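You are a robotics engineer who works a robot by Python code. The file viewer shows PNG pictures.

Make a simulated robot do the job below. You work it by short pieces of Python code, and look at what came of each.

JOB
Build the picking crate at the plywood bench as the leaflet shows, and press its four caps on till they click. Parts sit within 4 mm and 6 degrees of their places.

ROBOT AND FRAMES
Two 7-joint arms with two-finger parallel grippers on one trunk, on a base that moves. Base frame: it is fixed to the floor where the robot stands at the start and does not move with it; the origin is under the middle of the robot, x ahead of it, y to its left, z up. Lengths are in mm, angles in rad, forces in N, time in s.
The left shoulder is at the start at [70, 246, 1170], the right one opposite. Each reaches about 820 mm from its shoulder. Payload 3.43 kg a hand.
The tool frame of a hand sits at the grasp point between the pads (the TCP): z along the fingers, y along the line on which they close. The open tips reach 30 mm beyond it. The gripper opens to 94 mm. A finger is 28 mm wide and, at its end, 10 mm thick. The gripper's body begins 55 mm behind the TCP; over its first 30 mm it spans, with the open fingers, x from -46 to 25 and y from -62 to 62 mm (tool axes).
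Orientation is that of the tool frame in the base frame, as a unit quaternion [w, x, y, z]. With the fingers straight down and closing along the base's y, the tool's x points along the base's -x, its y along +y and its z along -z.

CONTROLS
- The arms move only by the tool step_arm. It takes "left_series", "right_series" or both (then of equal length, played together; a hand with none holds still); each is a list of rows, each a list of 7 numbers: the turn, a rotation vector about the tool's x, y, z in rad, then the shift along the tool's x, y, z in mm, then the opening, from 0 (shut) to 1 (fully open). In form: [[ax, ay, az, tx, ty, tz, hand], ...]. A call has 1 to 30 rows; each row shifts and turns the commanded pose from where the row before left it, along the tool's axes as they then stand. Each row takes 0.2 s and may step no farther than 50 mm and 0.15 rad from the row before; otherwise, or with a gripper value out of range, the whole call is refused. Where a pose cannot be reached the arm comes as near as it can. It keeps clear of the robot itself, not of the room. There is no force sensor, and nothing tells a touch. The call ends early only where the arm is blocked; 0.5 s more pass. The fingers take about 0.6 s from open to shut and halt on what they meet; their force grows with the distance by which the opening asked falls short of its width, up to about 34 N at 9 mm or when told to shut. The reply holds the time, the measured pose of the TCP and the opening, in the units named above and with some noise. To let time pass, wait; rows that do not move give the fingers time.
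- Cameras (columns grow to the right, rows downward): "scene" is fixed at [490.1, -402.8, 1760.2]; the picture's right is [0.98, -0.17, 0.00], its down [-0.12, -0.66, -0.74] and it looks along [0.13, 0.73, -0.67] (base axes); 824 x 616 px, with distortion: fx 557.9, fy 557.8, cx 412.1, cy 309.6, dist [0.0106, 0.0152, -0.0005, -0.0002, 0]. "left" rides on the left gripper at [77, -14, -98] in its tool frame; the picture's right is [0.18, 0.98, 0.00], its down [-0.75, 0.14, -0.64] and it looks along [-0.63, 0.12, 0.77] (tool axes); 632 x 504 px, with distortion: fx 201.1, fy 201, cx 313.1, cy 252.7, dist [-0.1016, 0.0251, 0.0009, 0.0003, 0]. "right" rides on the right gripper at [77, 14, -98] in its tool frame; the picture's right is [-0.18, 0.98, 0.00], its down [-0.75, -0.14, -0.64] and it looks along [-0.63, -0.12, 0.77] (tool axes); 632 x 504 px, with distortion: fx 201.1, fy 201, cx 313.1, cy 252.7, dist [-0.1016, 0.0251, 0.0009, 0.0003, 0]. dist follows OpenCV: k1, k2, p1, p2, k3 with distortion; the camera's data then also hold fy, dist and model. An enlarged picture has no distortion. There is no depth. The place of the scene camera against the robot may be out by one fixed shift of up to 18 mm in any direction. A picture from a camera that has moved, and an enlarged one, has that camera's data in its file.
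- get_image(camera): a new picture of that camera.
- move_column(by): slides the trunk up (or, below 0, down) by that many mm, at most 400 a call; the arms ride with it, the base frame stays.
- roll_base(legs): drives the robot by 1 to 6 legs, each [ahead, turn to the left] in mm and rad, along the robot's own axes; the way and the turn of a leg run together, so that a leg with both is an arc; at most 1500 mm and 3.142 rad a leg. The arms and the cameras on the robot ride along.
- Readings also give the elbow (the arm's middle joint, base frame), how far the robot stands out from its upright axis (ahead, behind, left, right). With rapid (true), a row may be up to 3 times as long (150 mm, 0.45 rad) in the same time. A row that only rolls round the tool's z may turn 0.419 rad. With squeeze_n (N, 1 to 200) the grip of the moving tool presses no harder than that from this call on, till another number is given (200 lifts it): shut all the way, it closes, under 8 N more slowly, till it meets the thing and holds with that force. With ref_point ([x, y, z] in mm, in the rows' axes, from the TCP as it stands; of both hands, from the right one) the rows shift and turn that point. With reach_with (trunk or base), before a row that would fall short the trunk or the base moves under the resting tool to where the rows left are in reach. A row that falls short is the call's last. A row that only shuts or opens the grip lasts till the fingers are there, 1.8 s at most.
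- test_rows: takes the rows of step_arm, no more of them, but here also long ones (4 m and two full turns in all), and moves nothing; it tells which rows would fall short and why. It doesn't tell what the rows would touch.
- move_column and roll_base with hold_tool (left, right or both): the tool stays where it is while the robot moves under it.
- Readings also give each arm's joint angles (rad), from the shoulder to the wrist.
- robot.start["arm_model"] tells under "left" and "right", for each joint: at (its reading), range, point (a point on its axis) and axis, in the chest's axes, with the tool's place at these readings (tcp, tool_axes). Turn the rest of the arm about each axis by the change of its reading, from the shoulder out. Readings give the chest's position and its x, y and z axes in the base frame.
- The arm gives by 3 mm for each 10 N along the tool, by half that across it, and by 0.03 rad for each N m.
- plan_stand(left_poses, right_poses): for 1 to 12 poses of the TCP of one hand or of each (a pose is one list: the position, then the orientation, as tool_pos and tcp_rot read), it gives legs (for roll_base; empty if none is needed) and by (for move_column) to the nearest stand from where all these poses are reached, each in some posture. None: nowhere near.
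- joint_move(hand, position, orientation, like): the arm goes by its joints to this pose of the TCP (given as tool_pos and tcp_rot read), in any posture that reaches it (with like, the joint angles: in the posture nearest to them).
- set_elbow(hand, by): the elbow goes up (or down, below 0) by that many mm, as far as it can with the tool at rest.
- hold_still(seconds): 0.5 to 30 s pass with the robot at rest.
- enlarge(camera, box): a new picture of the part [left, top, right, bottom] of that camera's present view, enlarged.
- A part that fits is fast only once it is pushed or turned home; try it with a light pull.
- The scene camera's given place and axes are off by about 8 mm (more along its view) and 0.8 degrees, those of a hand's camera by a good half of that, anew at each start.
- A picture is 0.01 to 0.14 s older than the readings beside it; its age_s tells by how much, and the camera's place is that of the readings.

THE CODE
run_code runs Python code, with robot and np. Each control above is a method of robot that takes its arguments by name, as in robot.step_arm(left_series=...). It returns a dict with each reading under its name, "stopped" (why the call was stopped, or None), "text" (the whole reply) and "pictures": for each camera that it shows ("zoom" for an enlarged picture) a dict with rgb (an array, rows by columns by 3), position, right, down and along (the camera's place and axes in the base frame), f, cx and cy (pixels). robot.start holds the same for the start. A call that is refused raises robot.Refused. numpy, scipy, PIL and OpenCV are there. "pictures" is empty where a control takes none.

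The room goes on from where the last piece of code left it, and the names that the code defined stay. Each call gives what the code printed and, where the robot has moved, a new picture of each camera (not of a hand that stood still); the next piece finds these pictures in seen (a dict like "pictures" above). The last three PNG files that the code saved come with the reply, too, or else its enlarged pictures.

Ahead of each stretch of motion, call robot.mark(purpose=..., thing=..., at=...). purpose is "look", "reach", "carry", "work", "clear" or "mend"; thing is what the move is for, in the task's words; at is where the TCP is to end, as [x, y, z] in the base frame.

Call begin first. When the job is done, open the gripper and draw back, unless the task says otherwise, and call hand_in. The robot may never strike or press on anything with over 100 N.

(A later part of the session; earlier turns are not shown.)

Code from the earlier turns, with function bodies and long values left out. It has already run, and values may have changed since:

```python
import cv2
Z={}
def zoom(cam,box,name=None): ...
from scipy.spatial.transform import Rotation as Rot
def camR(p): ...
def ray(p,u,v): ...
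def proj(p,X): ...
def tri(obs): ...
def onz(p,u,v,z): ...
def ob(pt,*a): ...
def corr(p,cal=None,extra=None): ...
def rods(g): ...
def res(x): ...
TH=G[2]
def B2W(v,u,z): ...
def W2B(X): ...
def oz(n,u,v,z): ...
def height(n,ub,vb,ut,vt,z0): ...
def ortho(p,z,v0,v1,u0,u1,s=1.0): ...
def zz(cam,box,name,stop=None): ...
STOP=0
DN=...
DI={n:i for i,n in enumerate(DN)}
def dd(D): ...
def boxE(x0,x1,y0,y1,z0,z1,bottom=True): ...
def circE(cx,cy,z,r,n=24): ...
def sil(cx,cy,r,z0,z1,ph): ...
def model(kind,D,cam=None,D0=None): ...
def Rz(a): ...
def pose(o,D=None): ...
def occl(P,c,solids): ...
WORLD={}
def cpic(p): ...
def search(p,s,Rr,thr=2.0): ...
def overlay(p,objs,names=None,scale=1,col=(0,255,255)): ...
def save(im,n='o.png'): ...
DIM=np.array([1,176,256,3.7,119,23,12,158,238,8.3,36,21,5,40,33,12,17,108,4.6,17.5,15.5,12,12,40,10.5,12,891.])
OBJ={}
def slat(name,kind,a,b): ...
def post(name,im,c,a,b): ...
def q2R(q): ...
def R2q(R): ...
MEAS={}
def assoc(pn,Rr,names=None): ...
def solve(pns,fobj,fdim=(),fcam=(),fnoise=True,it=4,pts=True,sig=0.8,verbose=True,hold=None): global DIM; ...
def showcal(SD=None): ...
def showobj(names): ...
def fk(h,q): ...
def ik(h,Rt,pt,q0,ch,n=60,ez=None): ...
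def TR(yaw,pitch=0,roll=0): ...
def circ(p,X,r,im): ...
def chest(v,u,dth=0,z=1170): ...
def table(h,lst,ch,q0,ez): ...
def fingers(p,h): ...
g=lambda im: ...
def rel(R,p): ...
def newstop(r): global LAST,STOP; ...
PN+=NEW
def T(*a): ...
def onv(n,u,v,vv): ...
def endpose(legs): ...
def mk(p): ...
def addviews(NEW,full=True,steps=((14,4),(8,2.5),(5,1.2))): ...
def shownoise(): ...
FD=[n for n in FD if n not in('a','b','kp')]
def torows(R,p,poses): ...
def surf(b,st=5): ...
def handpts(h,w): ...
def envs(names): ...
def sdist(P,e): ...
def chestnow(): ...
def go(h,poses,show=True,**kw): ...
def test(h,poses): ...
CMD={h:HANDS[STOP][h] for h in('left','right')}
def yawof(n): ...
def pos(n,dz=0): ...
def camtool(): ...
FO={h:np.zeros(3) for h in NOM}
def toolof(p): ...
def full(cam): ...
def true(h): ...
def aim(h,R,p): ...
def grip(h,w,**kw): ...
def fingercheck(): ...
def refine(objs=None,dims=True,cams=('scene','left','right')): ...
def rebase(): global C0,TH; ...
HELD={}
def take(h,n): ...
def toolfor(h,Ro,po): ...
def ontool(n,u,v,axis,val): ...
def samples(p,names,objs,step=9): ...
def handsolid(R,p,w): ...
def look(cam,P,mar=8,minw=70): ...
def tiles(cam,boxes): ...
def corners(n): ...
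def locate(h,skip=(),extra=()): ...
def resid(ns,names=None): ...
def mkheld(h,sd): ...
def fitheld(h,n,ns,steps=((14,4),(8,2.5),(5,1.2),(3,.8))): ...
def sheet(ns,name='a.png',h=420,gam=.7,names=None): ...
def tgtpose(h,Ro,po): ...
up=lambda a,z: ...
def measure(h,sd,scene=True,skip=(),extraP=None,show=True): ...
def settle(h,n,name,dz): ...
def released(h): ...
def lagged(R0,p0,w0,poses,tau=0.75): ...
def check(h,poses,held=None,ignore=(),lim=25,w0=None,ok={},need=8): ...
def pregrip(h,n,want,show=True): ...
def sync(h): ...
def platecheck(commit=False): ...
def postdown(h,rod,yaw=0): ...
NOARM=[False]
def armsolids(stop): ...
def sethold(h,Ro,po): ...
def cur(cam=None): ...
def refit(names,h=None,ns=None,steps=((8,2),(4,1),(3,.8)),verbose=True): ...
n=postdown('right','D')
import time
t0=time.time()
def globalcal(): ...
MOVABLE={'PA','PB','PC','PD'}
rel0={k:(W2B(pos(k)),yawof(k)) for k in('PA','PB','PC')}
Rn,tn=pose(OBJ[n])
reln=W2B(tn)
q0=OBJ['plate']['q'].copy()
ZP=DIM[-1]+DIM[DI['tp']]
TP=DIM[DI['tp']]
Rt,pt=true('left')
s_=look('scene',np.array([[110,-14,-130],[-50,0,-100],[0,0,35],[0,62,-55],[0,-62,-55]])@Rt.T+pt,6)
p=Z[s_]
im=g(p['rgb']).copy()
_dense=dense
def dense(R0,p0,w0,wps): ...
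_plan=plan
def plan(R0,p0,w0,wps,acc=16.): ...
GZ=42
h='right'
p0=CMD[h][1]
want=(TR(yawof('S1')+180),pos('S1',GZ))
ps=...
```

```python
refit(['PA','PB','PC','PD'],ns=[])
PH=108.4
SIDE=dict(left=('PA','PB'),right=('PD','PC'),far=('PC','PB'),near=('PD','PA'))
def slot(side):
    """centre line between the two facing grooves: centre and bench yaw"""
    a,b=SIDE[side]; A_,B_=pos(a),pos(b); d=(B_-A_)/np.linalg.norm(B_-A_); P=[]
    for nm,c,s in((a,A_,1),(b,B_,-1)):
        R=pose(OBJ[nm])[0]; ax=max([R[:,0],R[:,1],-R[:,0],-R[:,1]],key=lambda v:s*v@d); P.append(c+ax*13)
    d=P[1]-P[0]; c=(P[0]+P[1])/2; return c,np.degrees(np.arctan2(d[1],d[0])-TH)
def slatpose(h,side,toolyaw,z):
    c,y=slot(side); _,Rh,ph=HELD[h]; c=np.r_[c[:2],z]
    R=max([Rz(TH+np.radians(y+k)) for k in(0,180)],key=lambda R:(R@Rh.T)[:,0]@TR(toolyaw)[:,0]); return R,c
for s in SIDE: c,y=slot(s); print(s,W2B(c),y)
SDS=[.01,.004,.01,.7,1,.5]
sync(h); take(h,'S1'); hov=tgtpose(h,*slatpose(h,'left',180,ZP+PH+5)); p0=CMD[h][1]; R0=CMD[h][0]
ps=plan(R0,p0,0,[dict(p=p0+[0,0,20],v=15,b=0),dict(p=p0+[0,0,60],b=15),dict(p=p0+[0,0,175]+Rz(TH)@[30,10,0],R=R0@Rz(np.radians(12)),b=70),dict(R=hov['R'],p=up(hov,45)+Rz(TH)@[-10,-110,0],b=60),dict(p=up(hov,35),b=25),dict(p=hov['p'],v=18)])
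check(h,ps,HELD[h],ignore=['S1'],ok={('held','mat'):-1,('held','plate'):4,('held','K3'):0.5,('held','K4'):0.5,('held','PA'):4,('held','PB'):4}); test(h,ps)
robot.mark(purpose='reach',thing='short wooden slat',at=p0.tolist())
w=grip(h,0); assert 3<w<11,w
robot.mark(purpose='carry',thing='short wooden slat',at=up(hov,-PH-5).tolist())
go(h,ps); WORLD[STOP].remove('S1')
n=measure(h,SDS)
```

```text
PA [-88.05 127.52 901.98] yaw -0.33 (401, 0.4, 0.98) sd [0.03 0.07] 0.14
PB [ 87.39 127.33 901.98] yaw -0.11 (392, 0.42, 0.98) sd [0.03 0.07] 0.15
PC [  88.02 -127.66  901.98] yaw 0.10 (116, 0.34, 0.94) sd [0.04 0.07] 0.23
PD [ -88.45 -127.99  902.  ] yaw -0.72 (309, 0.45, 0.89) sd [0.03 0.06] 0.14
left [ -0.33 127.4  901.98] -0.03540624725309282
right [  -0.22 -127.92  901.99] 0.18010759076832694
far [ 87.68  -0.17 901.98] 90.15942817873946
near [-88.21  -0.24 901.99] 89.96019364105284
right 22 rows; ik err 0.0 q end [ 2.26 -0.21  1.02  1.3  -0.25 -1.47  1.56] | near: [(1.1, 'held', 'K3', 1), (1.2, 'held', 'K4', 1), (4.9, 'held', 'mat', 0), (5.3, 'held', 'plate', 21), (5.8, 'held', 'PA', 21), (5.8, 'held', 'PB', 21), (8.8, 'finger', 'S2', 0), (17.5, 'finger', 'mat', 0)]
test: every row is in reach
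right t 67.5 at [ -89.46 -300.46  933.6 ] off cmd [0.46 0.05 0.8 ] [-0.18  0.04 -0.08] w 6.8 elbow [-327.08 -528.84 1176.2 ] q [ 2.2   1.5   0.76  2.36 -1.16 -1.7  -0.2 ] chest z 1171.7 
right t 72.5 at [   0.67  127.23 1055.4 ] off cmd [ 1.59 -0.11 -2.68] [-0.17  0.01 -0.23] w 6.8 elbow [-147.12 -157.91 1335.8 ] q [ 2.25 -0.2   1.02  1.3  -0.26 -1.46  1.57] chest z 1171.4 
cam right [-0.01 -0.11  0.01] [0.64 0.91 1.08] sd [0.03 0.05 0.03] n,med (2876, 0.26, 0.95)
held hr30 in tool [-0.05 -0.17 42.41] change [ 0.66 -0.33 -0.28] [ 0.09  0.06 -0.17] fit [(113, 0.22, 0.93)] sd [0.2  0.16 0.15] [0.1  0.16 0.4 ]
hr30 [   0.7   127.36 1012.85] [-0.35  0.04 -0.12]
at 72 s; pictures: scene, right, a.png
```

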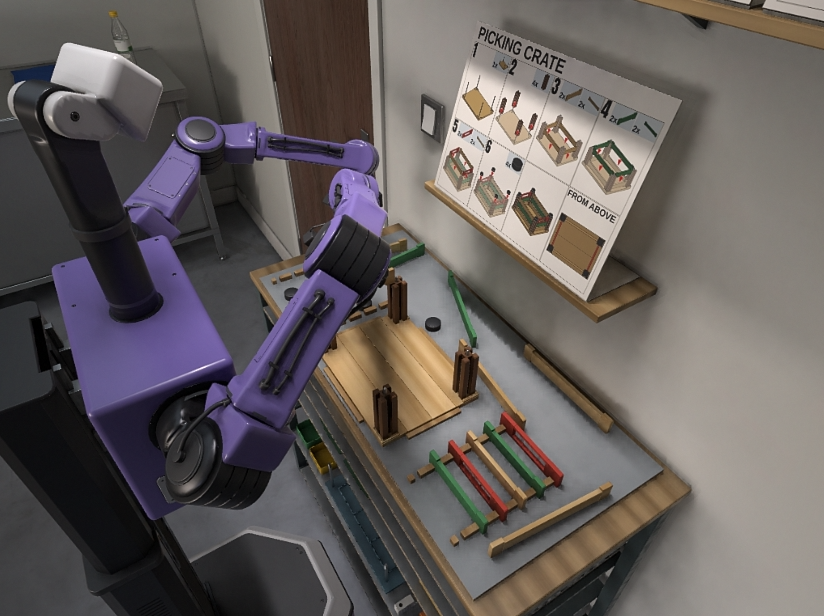

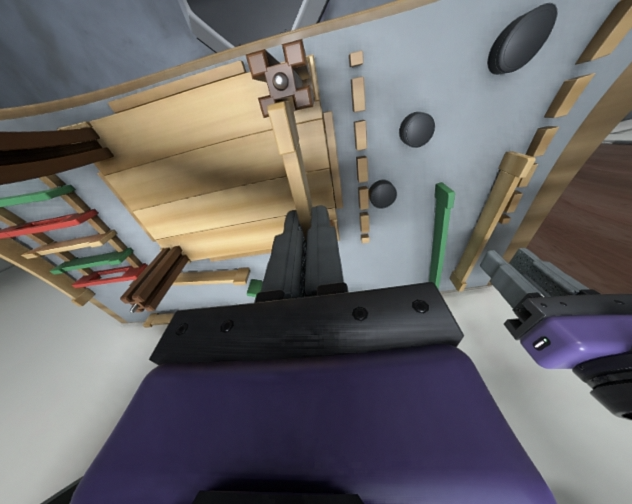

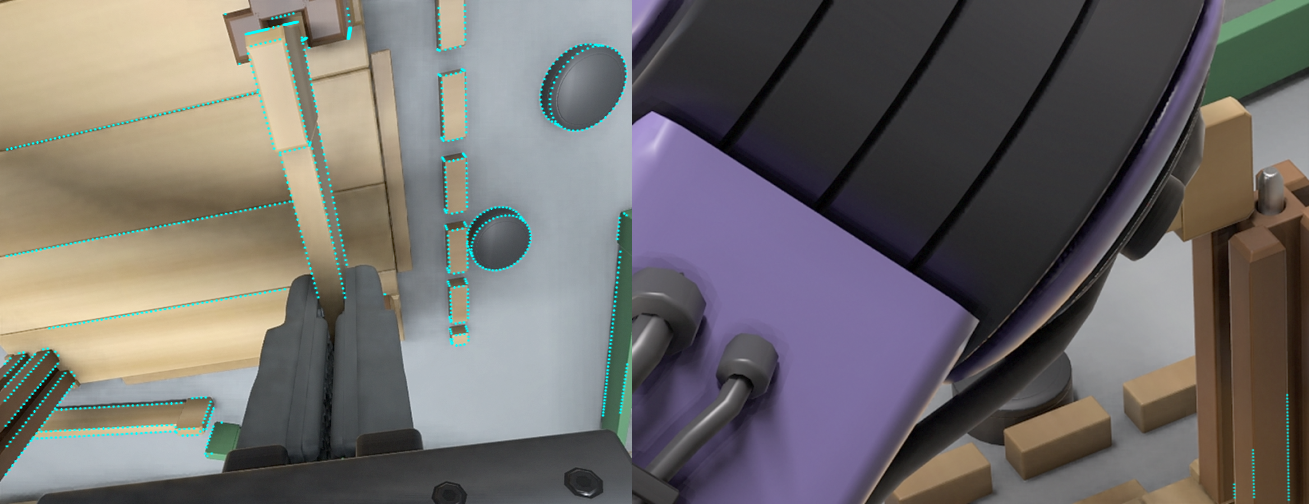

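```python
def ends(n):
    R,t=pose(OBJ[n]); L=DIM[DI['Ll' if OBJ[n]['kind']=='long' else 'Ls']]/2
    return [np.array([(s*(L+dx),y,z) for dx in(-28,22) for y in(-16,16) for z in(-12,38)])@R.T+t for s in(1,-1)]
def endviews(h,n,name='a.png'):
    out=[]; c=cpic(full(h))['position']; E=sorted(ends(n),key=lambda P:np.linalg.norm(P.mean(0)-c))
    out.append(look(h,E[0],3))
    NOARM[0]=True
    out+=[look('scene',P,2,minw=60) for P in E]
    sheet(out,name,h=400); NOARM[0]=False; return out
ev=endviews(h,n)
```

```text
at 72 s; pictures: a.png
```

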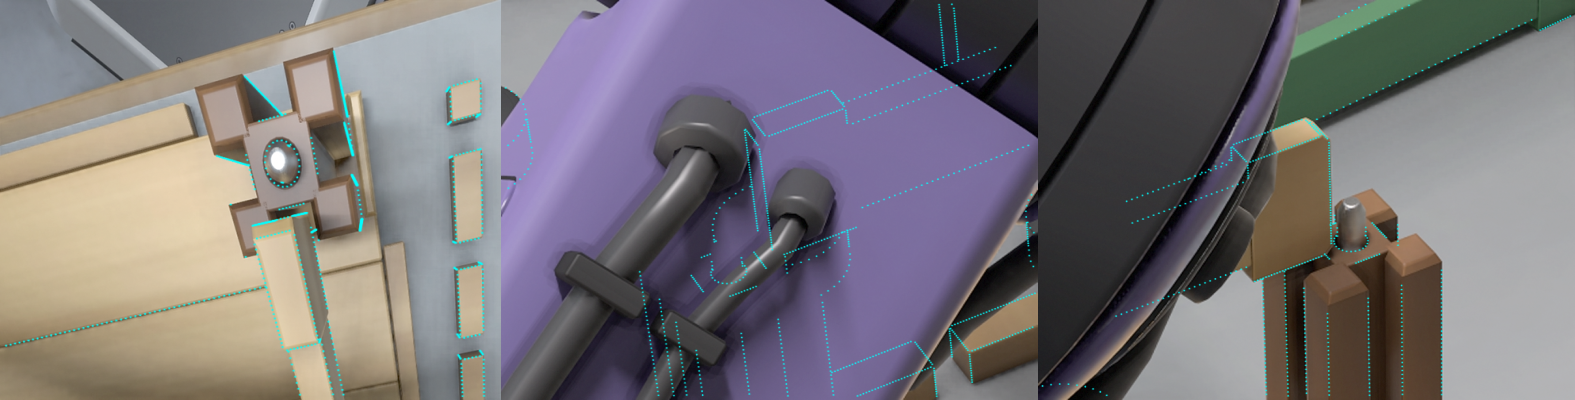

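```python
def slatdown(h,side,toolyaw,z,stage,thing):
    sync(h); A0=tgtpose(h,*slatpose(h,side,toolyaw,z)); top=ZP+PH-z; now=CMD[h][1][2]-A0['p'][2]; a,b=SIDE[side]
    wp=[]
    if now>top: wp+=[dict(R=A0['R'],p=up(A0,max(top+2.5,min(now-.5,top+3.5))),v=2.5),dict(p=up(A0,top-7),v=4)]
    if stage==1: wp+=[dict(R=A0['R'],p=up(A0,top-20),v=8)]
    else: wp+=[dict(R=A0['R'],p=up(A0,8),v=18),dict(p=up(A0,-0.3),v=5)]
    ps=plan(*CMD[h],wp)
    okk={('held',k):-1.5 for k in WORLD[STOP]}; okk.update({('finger',k):6 for k in WORLD[STOP]}); okk[('cam','plate')]=5
    check(h,ps,HELD[h],ok=okk)
    robot.mark(purpose='carry',thing=thing,at=A0['p'].tolist())
    go(h,ps); n=measure(h,SDS,show=False); ev=endviews(h,n); return n
n=slatdown(h,'left',180,ZP,1,'short wooden slat')
```

```text
right 5 rows; ik err 0.0 q end [ 2.22 -0.21  1.    1.32 -0.3  -1.41  1.56] | near: [(0.7, 'held', 'PA', 7), (0.7, 'held', 'PB', 7), (5.3, 'held', 'plate', 0)]
right t 73.9 at [  -0.74  128.01 1034.8 ] off cmd [-0.44  0.4   2.  ] [-0.26  0.07 -0.06] w 6.8 elbow [-143.98 -153.24 1329.7 ] q [ 2.23 -0.21  0.99  1.32 -0.29 -1.41  1.56] chest z 1171.4 
cam right [0.01 0.03 0.  ] [0.85 0.31 0.12] sd [0.03 0.05 0.02] n,med (2640, 0.27, 0.95)
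held hr31 in tool [ 0.06 -0.15 42.27] change [ 0.11  0.02 -0.14] [-0.02  0.12  0.01] fit [(106, 0.26, 0.95)] sd [0.2  0.17 0.15] [0.1  0.15 0.39]
hr31 [  0.12 127.63 991.88] [-0.32  0.13 -0.15]
at 74 s; pictures: scene, right, a.png
```

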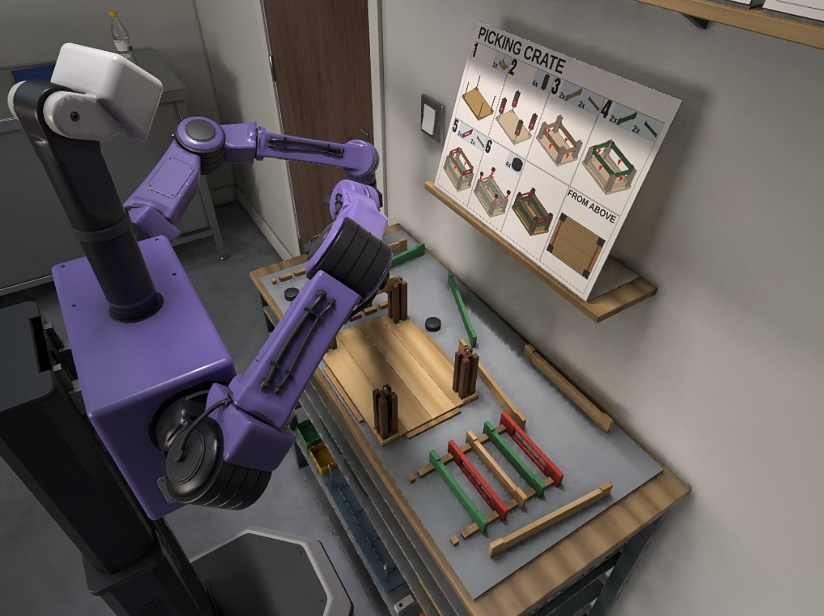

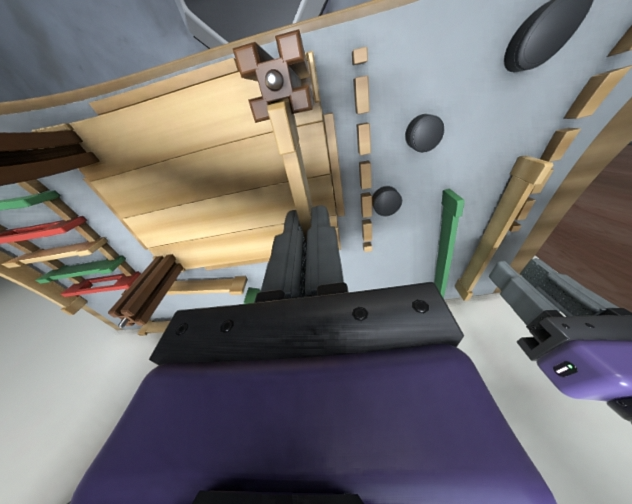

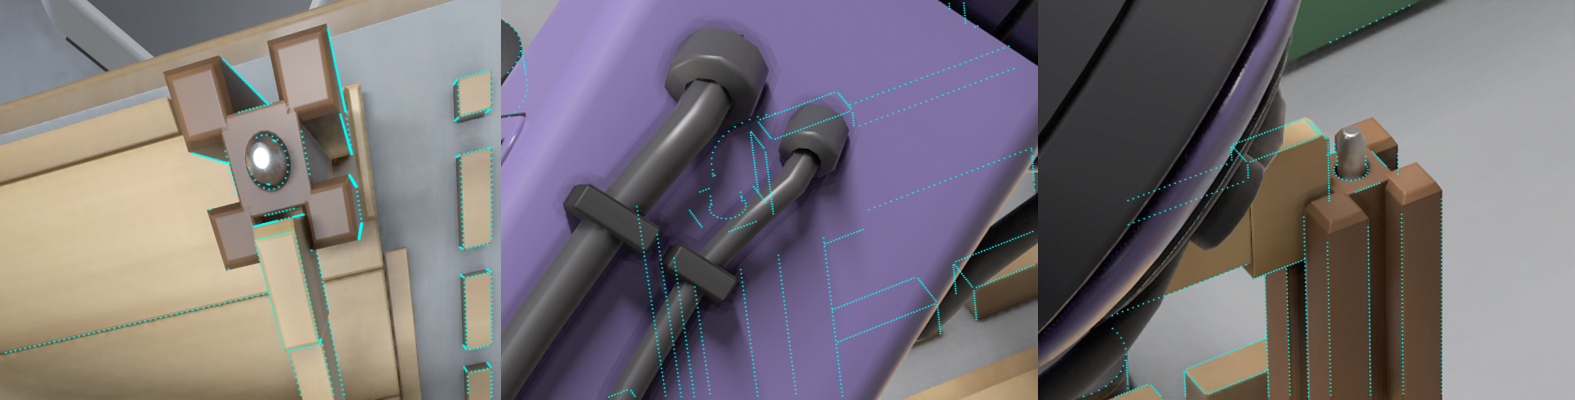

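```python
n=slatdown(h,'left',180,ZP,2,'short wooden slat')
```

```text
right 7 rows; ik err 0.0 q end [ 2.09 -0.28  0.89  1.32 -0.43 -1.21  1.52] | near: [(-0.3, 'held', 'plate', 6), (0.2, 'held', 'PA', 0), (0.4, 'held', 'PB', 0), (11.1, 'cam', 'plate', 6), (11.6, 'held', 'mat', 6), (11.9, 'finger', 'plate', 6), (20.3, 'cam', 'PA', 6), (23.8, 'finger', 'mat', 6)]
right t 75.7 at [ -0.29 126.43 944.9 ] off cmd [-0.01 -1.17  0.94] [ 0.25  0.33 -0.07] w 6.8 elbow [-126.45 -145.86 1292.2 ] q [ 2.07 -0.26  0.91  1.34 -0.46 -1.21  1.54] chest z 1171.8 
cam right [ 0.1  -0.12 -0.04] [ 0.52  0.4  -0.54] sd [0.02 0.02 0.02] n,med (1572, 0.54, 0.89)
held hr32 in tool [ 0.92 -0.31 42.44] change [ 0.85 -0.16  0.18] [ 0.06 -0.1   0.14] fit [(47, 0.7, 0.77)] sd [0.35 0.24 0.32] [0.24 0.24 0.49]
hr32 [ -1.38 127.2  902.14] [ 0.14  0.19 -0.3 ]
at 76 s; pictures: scene, right, a.png
```

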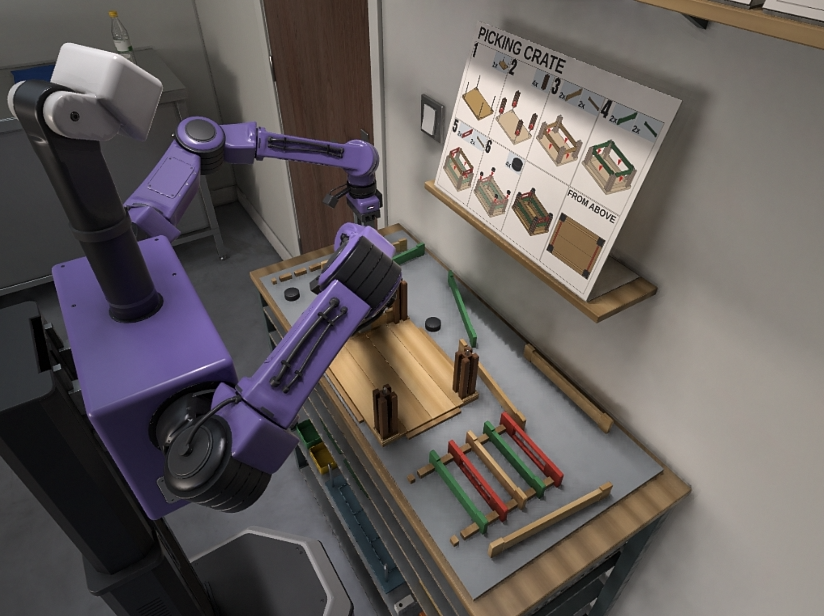

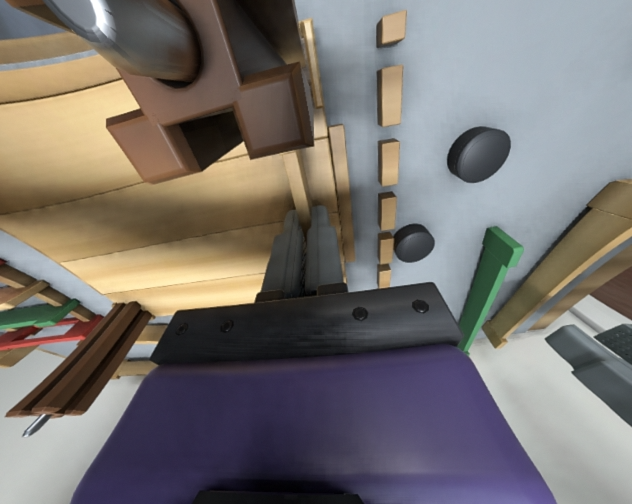

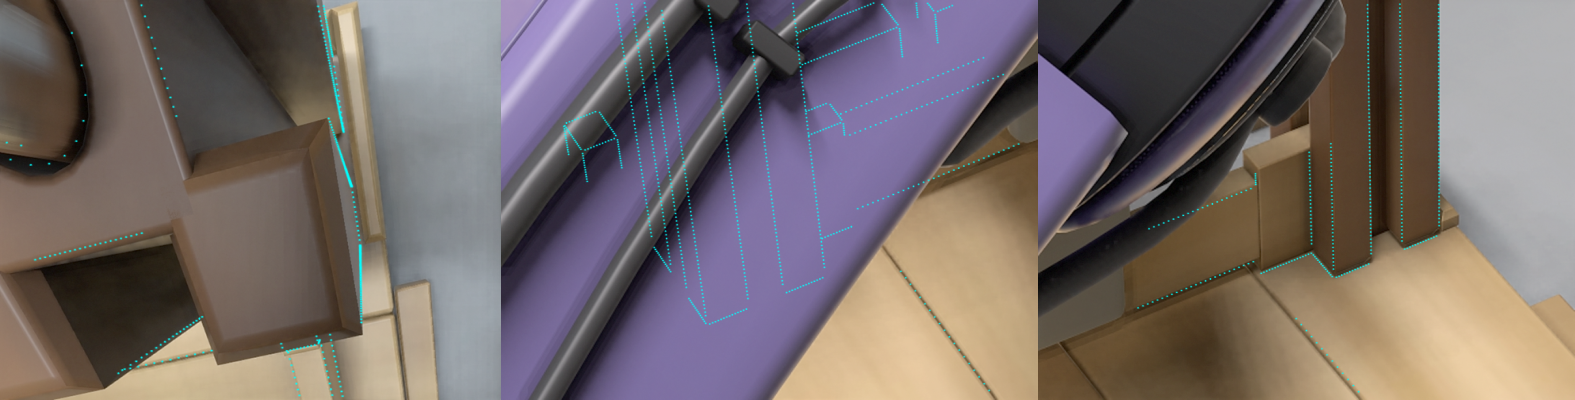

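```python
def withobj(name,f):
    WORLD[STOP].append(name)
    try: return f()
    finally: WORLD[STOP].remove(name)
def leave_reach(h,n,name,tier,wps,okk,thing_old,thing_new,wopen=24):
    settle(h,n,name,TP+tier*36); MOVABLE.add(name); sync(h); p0=CMD[h][1]
    ps=plan(CMD[h][0],p0,wopen,wps(p0))
    o={('finger',name):5,('cam','plate'):5}; o.update(okk)
    withobj(name,lambda:check(h,ps,w0=wopen,ok=o)); test(h,ps)
    robot.mark(purpose='clear',thing=thing_old,at=(p0+[0,0,60]).tolist())
    grip(h,wopen); released(h)
    robot.mark(purpose='reach',thing=thing_new,at=ps[-1][1].tolist())
    go(h,ps)
Bv=lambda v,u,z:Rz(TH)@np.array([v,u,z],float)
want=(TR(yawof('S4')+180),pos('S4',GZ))
leave_reach(h,n,'T1left',0,lambda p0:[dict(p=p0+[0,0,35],v=25),dict(p=np.r_[p0[:2],1085]+Bv(0,-10,0),b=70),dict(R=want[0],p=np.r_[want[1][:2],1090],b=80),dict(p=want[1]+[0,0,30],v=35),dict(p=want[1],v=14)],
   {('finger','S4'):6,('finger','S3'):3.5,('finger','S5'):3.5},'short wooden slat','short wooden slat')
e=pregrip(h,'S4',want)
```

```text
right 23 rows; ik err 0.0 q end [ 1.88  1.14  1.07  1.9  -1.05 -1.58 -0.37] | near: [(5.0, 'finger', 'S3', 22), (5.2, 'finger', 'S5', 22), (7.7, 'finger', 'T1left', 0), (8.0, 'finger', 'S4', 21), (12.0, 'finger', 'mat', 22), (16.9, 'cam', 'plate', 0), (17.6, 'finger', 'plate', 0)]
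test: every row is in reach
right t 76.2 at [ -0.69 125.41 943.2 ] off cmd [-0.43 -2.   -1.38] [0.05 0.04 0.53] w 24.0 elbow [-128.56 -145.78 1288.6 ] q [ 2.07 -0.26  0.91  1.34 -0.47 -1.21  1.53] chest z 1171.8 
right t 81.3 at [  32.12 -299.99  929.2 ] off cmd [ 2.15  0.03 -2.91] [ 0.13 -0.19  0.2 ] w 24.0 elbow [-229.93 -492.49 1207.  ] q [ 1.91  1.13  1.02  1.9  -1.05 -1.55 -0.4 ] chest z 1171.6 
cam right [ 0.04 -0.   -0.07] [ 1.31 -0.96 -0.75] sd [0.03 0.04 0.02] n,med (2888, 0.39, 0.87)
true-want in tool [-0.84 -0.82  2.13] [ 0.33 -0.27 -0.29] (569, 0.22, 0.92)
at 81 s; pictures: scene, right, a.png
```

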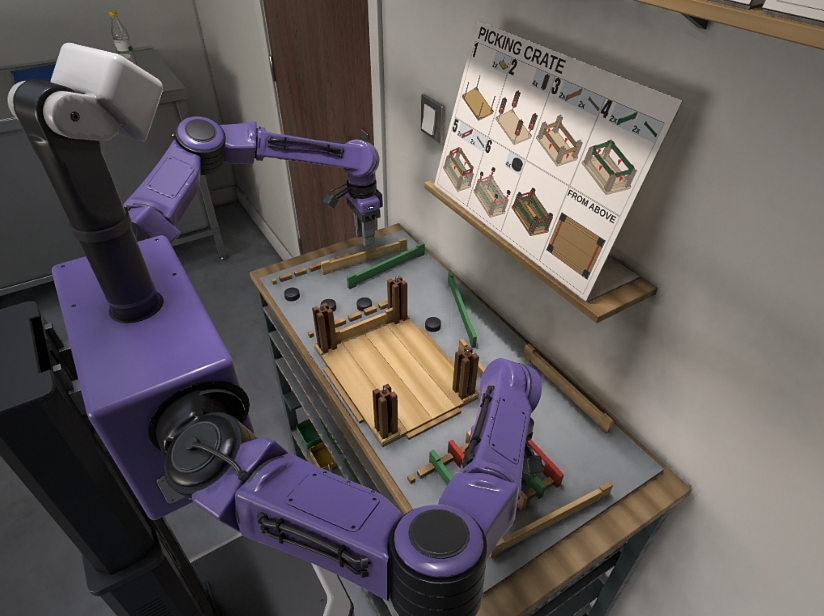

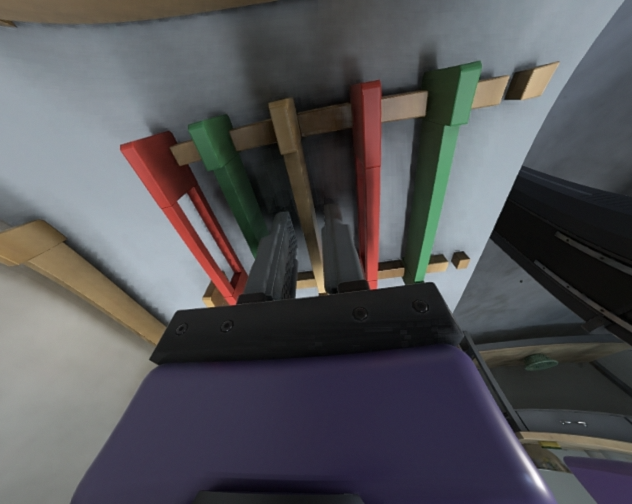

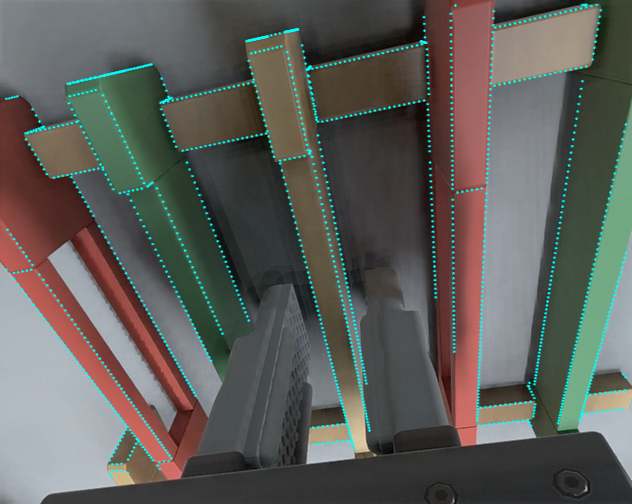

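```python
def grip_carry(h,name,side,toolyaw,z,wps,thing,okk={},wr=(3,11),sd=None):
    sync(h); take(h,name); hov=tgtpose(h,*slatpose(h,side,toolyaw,ZP+PH+7)); R0,p0=CMD[h][:2]
    ps=plan(R0,p0,0,wps(R0,p0,hov)+[dict(R=hov['R'],p=up(hov,32),b=22),dict(p=hov['p'],v=18)])
    o={('held','mat'):-1,('held','plate'):4,('held','K3'):0.3,('held','K4'):0.3}; o.update({('held',k):4 for k in SIDE[side]}); o.update(okk)
    check(h,ps,HELD[h],ignore=[name],ok=o); test(h,ps)
    robot.mark(purpose='reach',thing=thing,at=p0.tolist())
    w=grip(h,0); assert wr[0]<w<wr[1],w
    robot.mark(purpose='carry',thing=thing,at=up(hov,z-(ZP+PH+7)).tolist())
    go(h,ps); WORLD[STOP].remove(name)
    n=measure(h,sd or SDS,show=False); endviews(h,n); c,y=slot(side); print('slot',W2B(c),y); return n
refit(['PA','PB','PC','PD','T1left'],ns=[])
n=grip_carry(h,'S4','right',180,ZP,lambda R0,p0,hov:[dict(p=p0+[0,0,20],v=15),dict(p=p0+[0,0,60],b=15),dict(p=p0+[0,0,165]+Bv(-5,15,0),R=R0@Rz(np.radians(25)),b=60),dict(R=hov['R'],p=up(hov,42)+Bv(0,-45,0),b=40)],'short wooden slat',
  {('finger','S3'):4,('finger','S5'):4})
```

```text
PA [-88.07 127.48 901.98] yaw -0.32 (653, 0.43, 0.96) sd [0.02 0.05] 0.11
PB [ 87.5  127.34 901.98] yaw 0.25 (530, 0.45, 0.89) sd [0.03 0.07] 0.13
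PC [  88.12 -127.52  901.98] yaw -0.71 (180, 0.42, 0.92) sd [0.04 0.11] 0.24
PD [ -88.44 -127.96  902.  ] yaw -0.63 (425, 0.51, 0.94) sd [0.03 0.06] 0.13
T1left [ -0.29 127.31 902.  ] yaw -0.20 (474, 0.1, 0.99) sd [0.05 0.03] 0.04
right 19 rows; ik err 0.0 q end [ 2.37  0.62  0.91  1.95 -0.59 -1.49  1.46] | near: [(1.2, 'held', 'K3', 1), (1.2, 'held', 'K4', 0), (4.8, 'held', 'mat', 0), (5.5, 'held', 'plate', 21), (5.8, 'finger', 'S3', 0), (5.9, 'finger', 'S5', 0), (7.8, 'held', 'PC', 18), (7.8, 'held', 'PD', 18), (14.5, 'finger', 'mat', 0)]
test: every row is in reach
right t 81.9 at [  31.87 -299.79  928.9 ] off cmd [ 1.08 -0.61 -1.1 ] [-0.04  0.21 -0.09] w 6.9 elbow [-231.34 -492.25 1205.6 ] q [ 1.91  1.13  1.02  1.9  -1.05 -1.55 -0.4 ] chest z 1171.6 
right t 86.2 at [   1.71 -130.9  1056.7 ] off cmd [ 1.02 -2.34 -0.58] [0.09 0.2  0.24] w 6.9 elbow [-186.31 -398.11 1333.4 ] q [ 2.35  0.64  0.93  1.96 -0.6  -1.51  1.46] chest z 1173.6 
cam right [ 0.   -0.02 -0.22] [0.07 0.84 0.79] sd [0.03 0.05 0.02] n,med (2777, 0.27, 0.95)
held hr36 in tool [ 1.32 -0.2  39.64] change [ 0.29 -1.27 -0.23] [ 0.12  0.14 -0.26] fit [(113, 0.19, 0.97)] sd [0.19 0.16 0.14] [0.09 0.16 0.39]
hr36 [   0.59 -129.97 1017.16] [-0.1   0.42  0.64]
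slot [  -0.16 -127.73  901.99] 0.28338966247078085
at 86 s; pictures: scene, right, a.png
```

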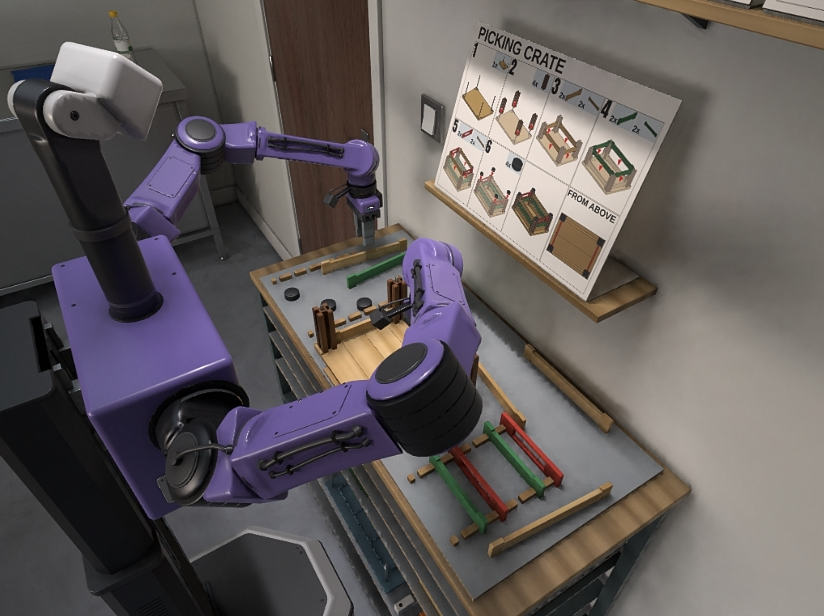

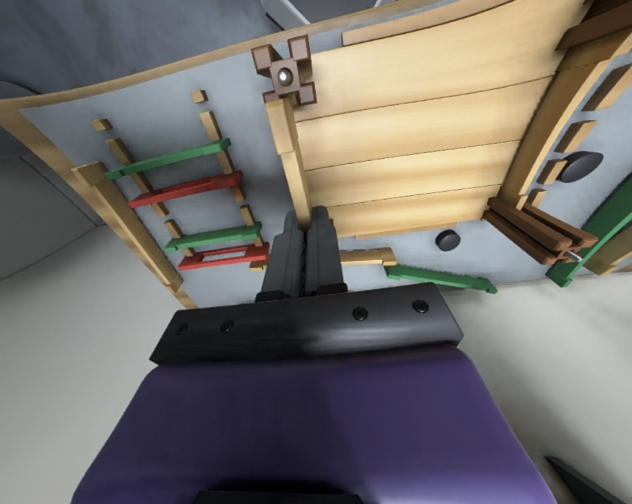

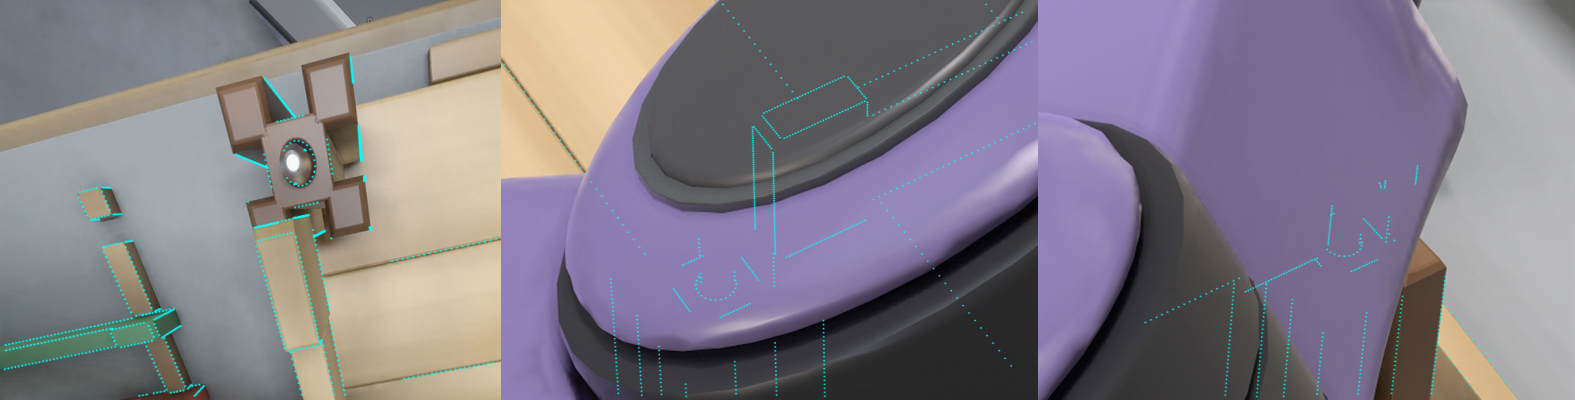

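```python
def insert(h,side,toolyaw,z,thing,posts=()):
    if posts:
        refit(list(posts),h); n=mkheld(h,SDS); fitheld(h,n,[look(h,corners(n))],steps=((5,1.2),(3,.8)))
    H0=[np.copy(x_) for x_ in HELD[h][1:]]
    n=slatdown(h,side,toolyaw,z,1,thing)
    c,y=slot(side); R,t=pose(OBJ[n]); d=t-np.r_[c[:2],ZP+PH-20]; sl=np.degrees(np.linalg.norm(Rot.from_matrix(HELD[h][1]@H0[0].T).as_rotvec()))
    print('threaded: off',Rz(-TH)@d,'slip deg',sl,'slip mm',HELD[h][2]-H0[1])
    assert np.abs(d[:2]).max()<1.8 and abs(d[2])<3 and sl<0.8 and np.abs(HELD[h][2]-H0[1]).max()<1.2
    n=slatdown(h,side,toolyaw,z,2,thing); print('target z',z); return n
n=insert(h,'right',180,ZP,'short wooden slat',['PD'])
```

```text
PD [ -88.47 -127.93  902.  ] yaw -0.18 (306, 0.24, 0.94) sd [0.04 0.05] 0.11
held hr36 in tool [ 1.35 -0.23 39.53] change [ 0.03 -0.03 -0.12] [0.06 0.06 0.02] fit [(115, 0.22, 0.98)] sd [0.19 0.16 0.14] [0.09 0.15 0.39]
hr36 [   0.59 -129.98 1017.29] [-0.17  0.48  0.62]
right 7 rows; ik err 0.0 q end [ 2.3   0.63  0.91  1.98 -0.69 -1.43  1.48] | near: [(0.6, 'held', 'PC', 4), (0.7, 'held', 'PD', 9), (5.3, 'held', 'plate', 0)]
right t 88.1 at [   1.27 -127.93 1030.8 ] off cmd [ 0.42 -0.6   0.87] [-0.28  0.09 -0.05] w 6.9 elbow [-177.75 -392.24 1325.2 ] q [ 2.31  0.62  0.9   1.97 -0.68 -1.43  1.48] chest z 1173.6 
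cam right [-0.1  -0.03  0.04] [-0.12  0.09  0.7 ] sd [0.03 0.05 0.02] n,med (2845, 0.26, 0.95)
held hr37 in tool [ 1.46 -0.24 39.45] change [ 0.11 -0.01 -0.07] [0.05 0.1  0.01] fit [(105, 0.24, 0.96)] sd [0.2  0.17 0.15] [0.1  0.15 0.39]
hr37 [   0.34 -127.27  990.82] [-0.45  0.12  0.09]
threaded: off [0.51 0.39 0.43] slip deg 0.11228684987071177 slip mm [ 0.11 -0.01 -0.07]
right 7 rows; ik err 0.0 q end [ 2.13  0.58  0.83  1.98 -0.93 -1.22  1.48] | near: [(-0.3, 'held', 'plate', 6), (0.0, 'held', 'PD', 0), (0.3, 'held', 'PC', 1), (8.0, 'cam', 'plate', 6), (9.0, 'finger', 'plate', 6), (11.6, 'held', 'mat', 6), (16.7, 'cam', 'PD', 6), (20.9, 'finger', 'mat', 6), (24.8, 'arm_cam', 'plate', 6)]
right t 90.1 at [   0.74 -129.01  941.3 ] off cmd [-0.15 -1.66  0.14] [ 0.03  0.24 -0.18] w 6.9 elbow [-148.92 -385.14 1292.3 ] q [ 2.13  0.59  0.84  1.98 -0.93 -1.23  1.48] chest z 1171.9 
cam right [-0.13  0.19 -0.04] [-0.27 -0.54  0.35] sd [0.01 0.02 0.01] n,med (1785, 0.46, 0.87)
held hr38 in tool [ 1.39 -0.12 39.51] change [-0.07  0.11  0.06] [-0.13  0.   -0.11] fit [(50, 0.17, 0.96)] sd [0.29 0.23 0.22] [0.23 0.19 0.48]
hr38 [   0.27 -127.82  902.05] [0.16 0.08 0.15]
target z 901.9964020038146
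at 90 s; pictures: scene, right, a.png
```

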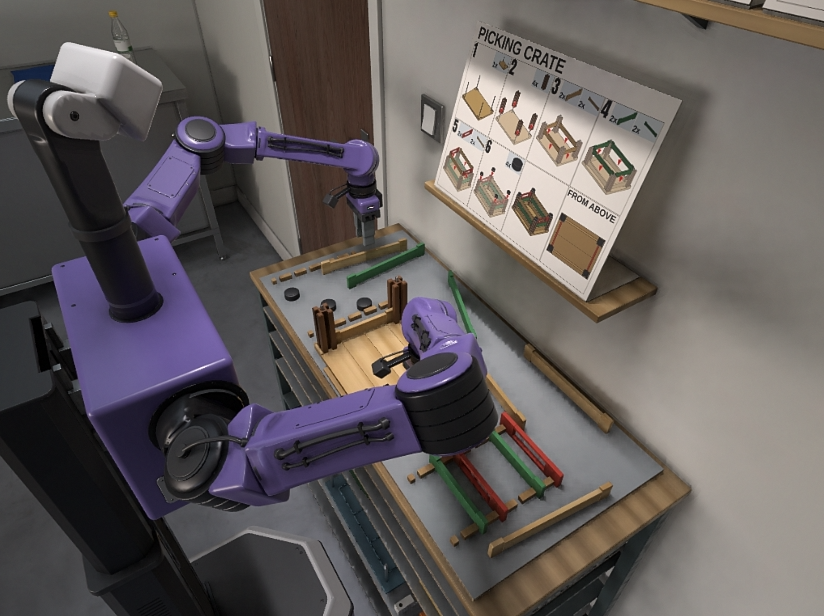

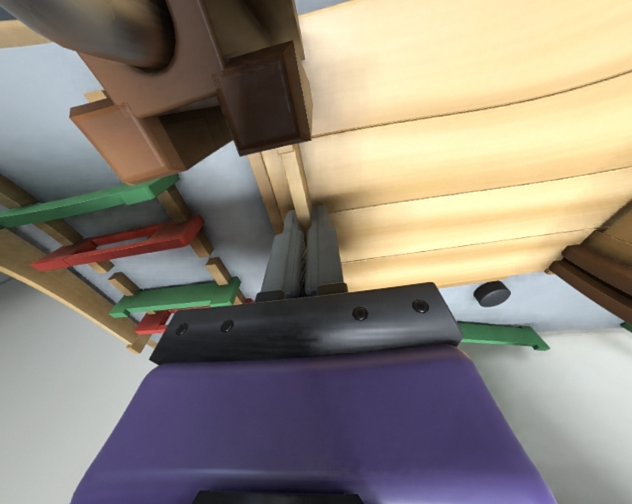

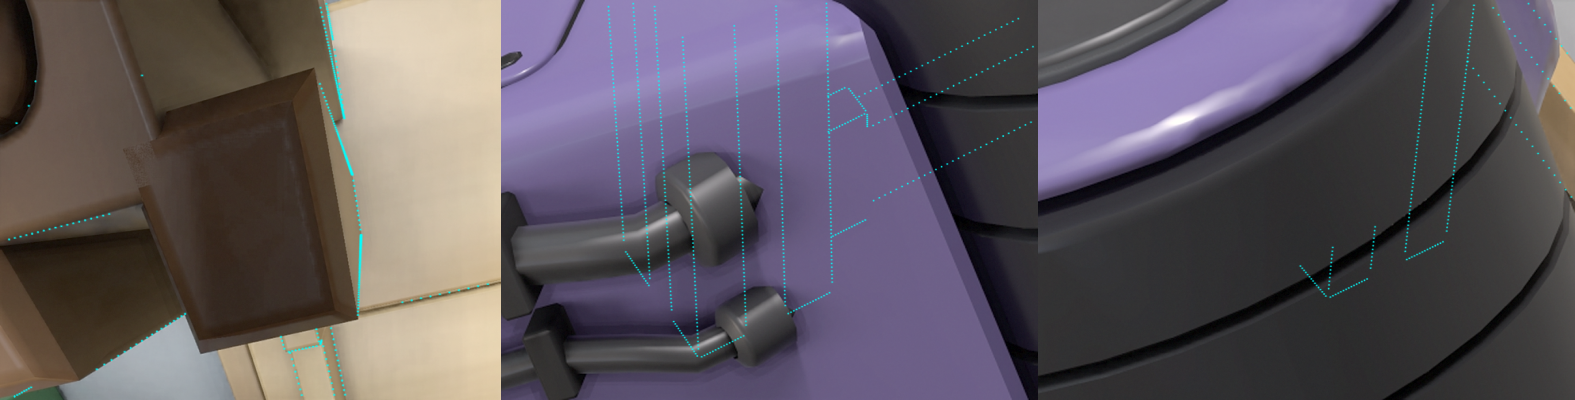

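```python
want=(TR(yawof('L6')+180),pos('L6',GZ))
leave_reach(h,n,'T1right',0,lambda p0:[dict(p=p0+[0,0,30],v=25),dict(p=p0+[0,0,85]+Bv(0,-15,0),b=45),dict(R=want[0],p=want[1]+[0,0,90],b=65,w=30),dict(p=want[1]+[0,0,25],v=35),dict(p=want[1],v=14)],
   {('finger','L6'):6},'short wooden slat','long wooden slat')
e=pregrip(h,'L6',want)
```

```text
right 15 rows; ik err 0.0 q end [ 2.2   1.19  0.66  1.67 -0.95 -1.47  0.86] | near: [(7.8, 'finger', 'T1right', 1), (9.9, 'finger', 'S5', 15), (10.7, 'finger', 'L6', 13), (12.0, 'finger', 'mat', 14), (13.2, 'cam', 'plate', 0), (14.5, 'finger', 'plate', 0), (22.2, 'cam', 'PD', 0), (23.8, 'finger', 'K4', 14)]
test: every row is in reach
right t 90.7 at [   1.05 -128.49  940.9 ] off cmd [-0.27 -0.84 -0.68] [ 0.12 -0.44  0.02] w 23.8 elbow [-151.15 -385.33 1286.9 ] q [ 2.13  0.59  0.83  1.99 -0.94 -1.22  1.49] chest z 1171.7 
right t 94.3 at [  54.81 -420.56  930.  ] off cmd [ 2.75  1.18 -2.11] [ 0.06 -0.25  0.62] w 30.1 elbow [-255.19 -504.44 1222.6 ] q [ 2.16  1.19  0.69  1.66 -0.96 -1.46  0.85] chest z 1174.2 
cam right [-0.01 -0.08 -0.01] [-1.28 -0.94 -0.06] sd [0.04 0.05 0.04] n,med (2045, 0.3, 0.93)
true-want in tool [-1.65  1.4   1.55] [ 0.01 -0.17 -0.53] (511, 0.3, 0.95)
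at 94 s; pictures: scene, right, a.png
```

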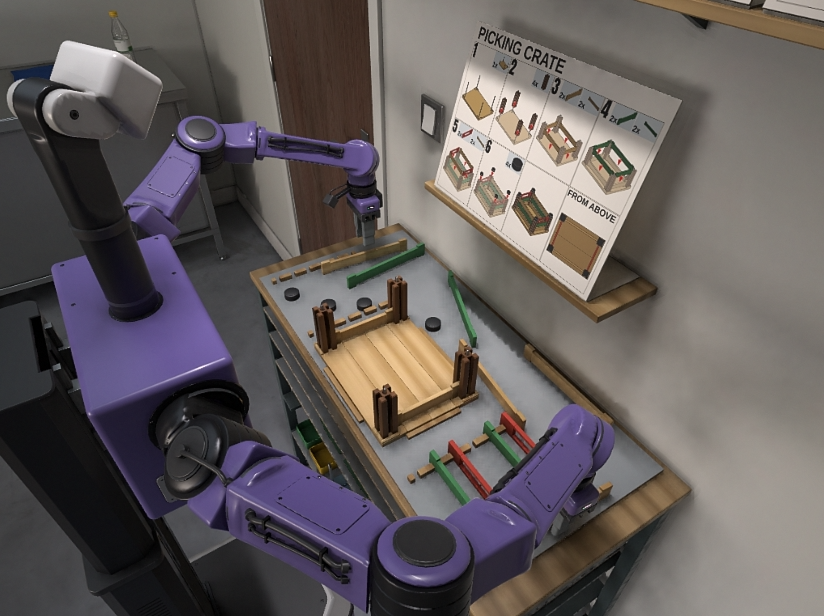

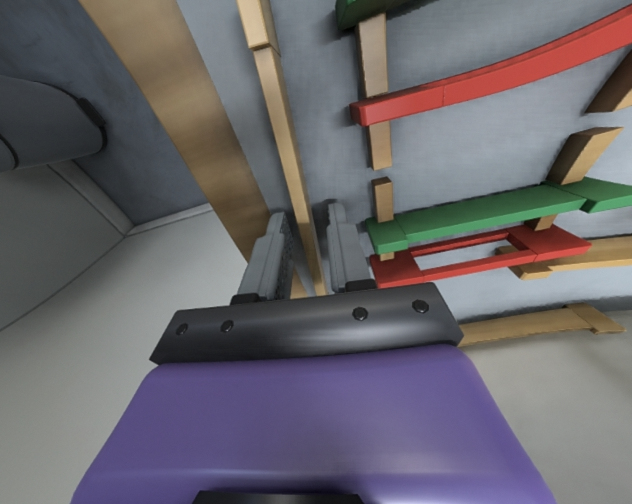

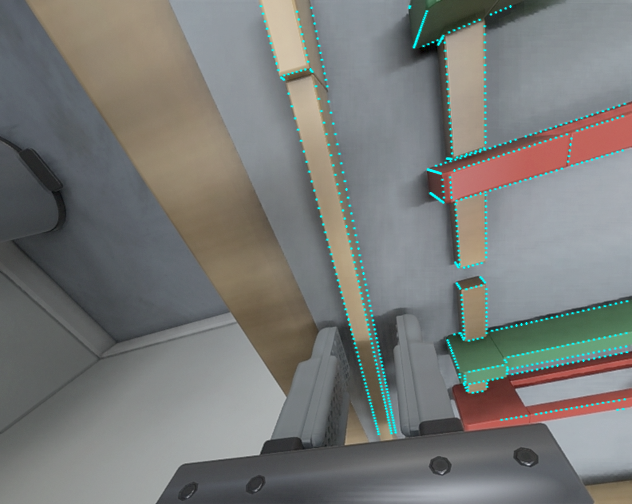

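```python
YOFF={'left':-0.2,'right':-0.2}
def take(h,n):
    Rt,pt=true(h); R,t=pose(OBJ[n]); Rh=Rt.T@R; ph=Rt.T@(t-pt)
    if OBJ[n]['kind'] in('long','short','red'):
        x_=Rh[:,0]*[1,0,1]; x_/=np.linalg.norm(x_); y_=np.array([0,np.sign(Rh[1,1]),0.]); Rh=np.array([x_,y_,np.cross(x_,y_)]).T; ph[1]=YOFF[h]
    HELD[h]=[OBJ[n]['kind'],Rh,ph]
def leave_reach(h,n,name,tier,wps,okk,thing_old,thing_new,wopen=24,dry=False):
    if n is not None:
        settle(h,n,name,TP+tier*36); MOVABLE.add(name)
        robot.mark(purpose='clear',thing=thing_old,at=(CMD[h][1]+[0,0,60]).tolist())
        grip(h,wopen); released(h); locate(h,skip=[name])
    sync(h); p0=CMD[h][1]
    ps=plan(CMD[h][0],p0,wopen,wps(p0))
    o={('finger',name):5,('cam','plate'):5}; o.update(okk)
    check(h,ps,w0=wopen,ok=o); test(h,ps)
    if dry: return ps
    robot.mark(purpose='reach',thing=thing_new,at=ps[-1][1].tolist())
    go(h,ps)
ns=refit(['PA','PB','PC','PD','T1left','T1right'],ns=[]); platecheck()
n=grip_carry(h,'L6','far',270,ZP,lambda R0,p0,hov:[dict(p=p0+[0,0,20],v=20),dict(p=p0+[0,0,70],b=30),dict(p=p0+[0,0,170]+Bv(-5,40,0),R=R0@Rz(np.radians(-15)),b=70),dict(R=hov['R'],p=up(hov,42)+Bv(-10,-90,0),b=60)],'long wooden slat')
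```

```text
PA [-88.04 127.54 901.98] yaw -0.28 (649, 0.43, 0.98) sd [0.02 0.05] 0.11
PB [ 87.51 127.35 901.98] yaw 0.15 (531, 0.44, 0.88) sd [0.03 0.07] 0.13
PC [  87.92 -127.4   901.98] yaw -1.32 (550, 0.57, 0.86) sd [0.03 0.06] 0.13
PD [ -88.34 -127.82  902.  ] yaw 0.09 (692, 0.71, 0.92) sd [0.02 0.04] 0.1
T1left [ -0.24 127.36 902.  ] yaw -0.23 (469, 0.16, 1.0) sd [0.05 0.03] 0.04
T1right [   0.62 -127.51  902.  ] yaw 0.10 (490, 0.23, 0.99) sd [0.05 0.03] 0.03
plate shift [-0.09 -0.26] 0.008 (320, 0.56, 0.71)
right 21 rows; ik err 0.0 q end [ 1.97  0.2   1.24  1.33 -0.59 -1.73 -0.01] | near: [(5.1, 'held', 'mat', 0), (5.3, 'held', 'plate', 21), (7.4, 'held', 'PC', 20), (7.5, 'held', 'PB', 20), (8.6, 'finger', 'S5', 0), (15.5, 'finger', 'mat', 0), (22.9, 'finger', 'K4', 0)]
test: every row is in reach
right t 94.8 at [  54.94 -420.51  929.9 ] off cmd [ 1.13 -0.03 -0.67] [ 0.08 -0.08 -0.48] w 6.9 elbow [-255.19 -504.44 1222.6 ] q [ 2.16  1.19  0.69  1.66 -0.96 -1.46  0.86] chest z 1174.2 
right t 99.6 at [  88.46    1.06 1059.5 ] off cmd [ 0.78 -0.57  1.65] [ 0.31 -0.09 -0.38] w 6.9 elbow [-108.95 -270.61 1278.9 ] q [ 2.    0.2   1.22  1.33 -0.57 -1.72 -0.02] chest z 1172.0 
cam right [-0.02  0.16  0.04] [ 1.45 -0.18 -0.36] sd [0.07 0.11 0.05] n,med (1533, 0.36, 0.91)
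held hr42 in tool [ 1.75 -0.28 40.44] change [-0.03 -0.08 -0.01] [-0.16  0.02  0.07] fit [(77, 0.13, 0.99)] sd [0.21 0.25 0.13] [0.21 0.14 0.47]
hr42 [  87.84    1.15 1019.67] [ 0.16 -0.3  89.71]
slot [ 87.88  -0.03 901.98] 90.16947864105862
at 100 s; pictures: scene, right, a.png
```

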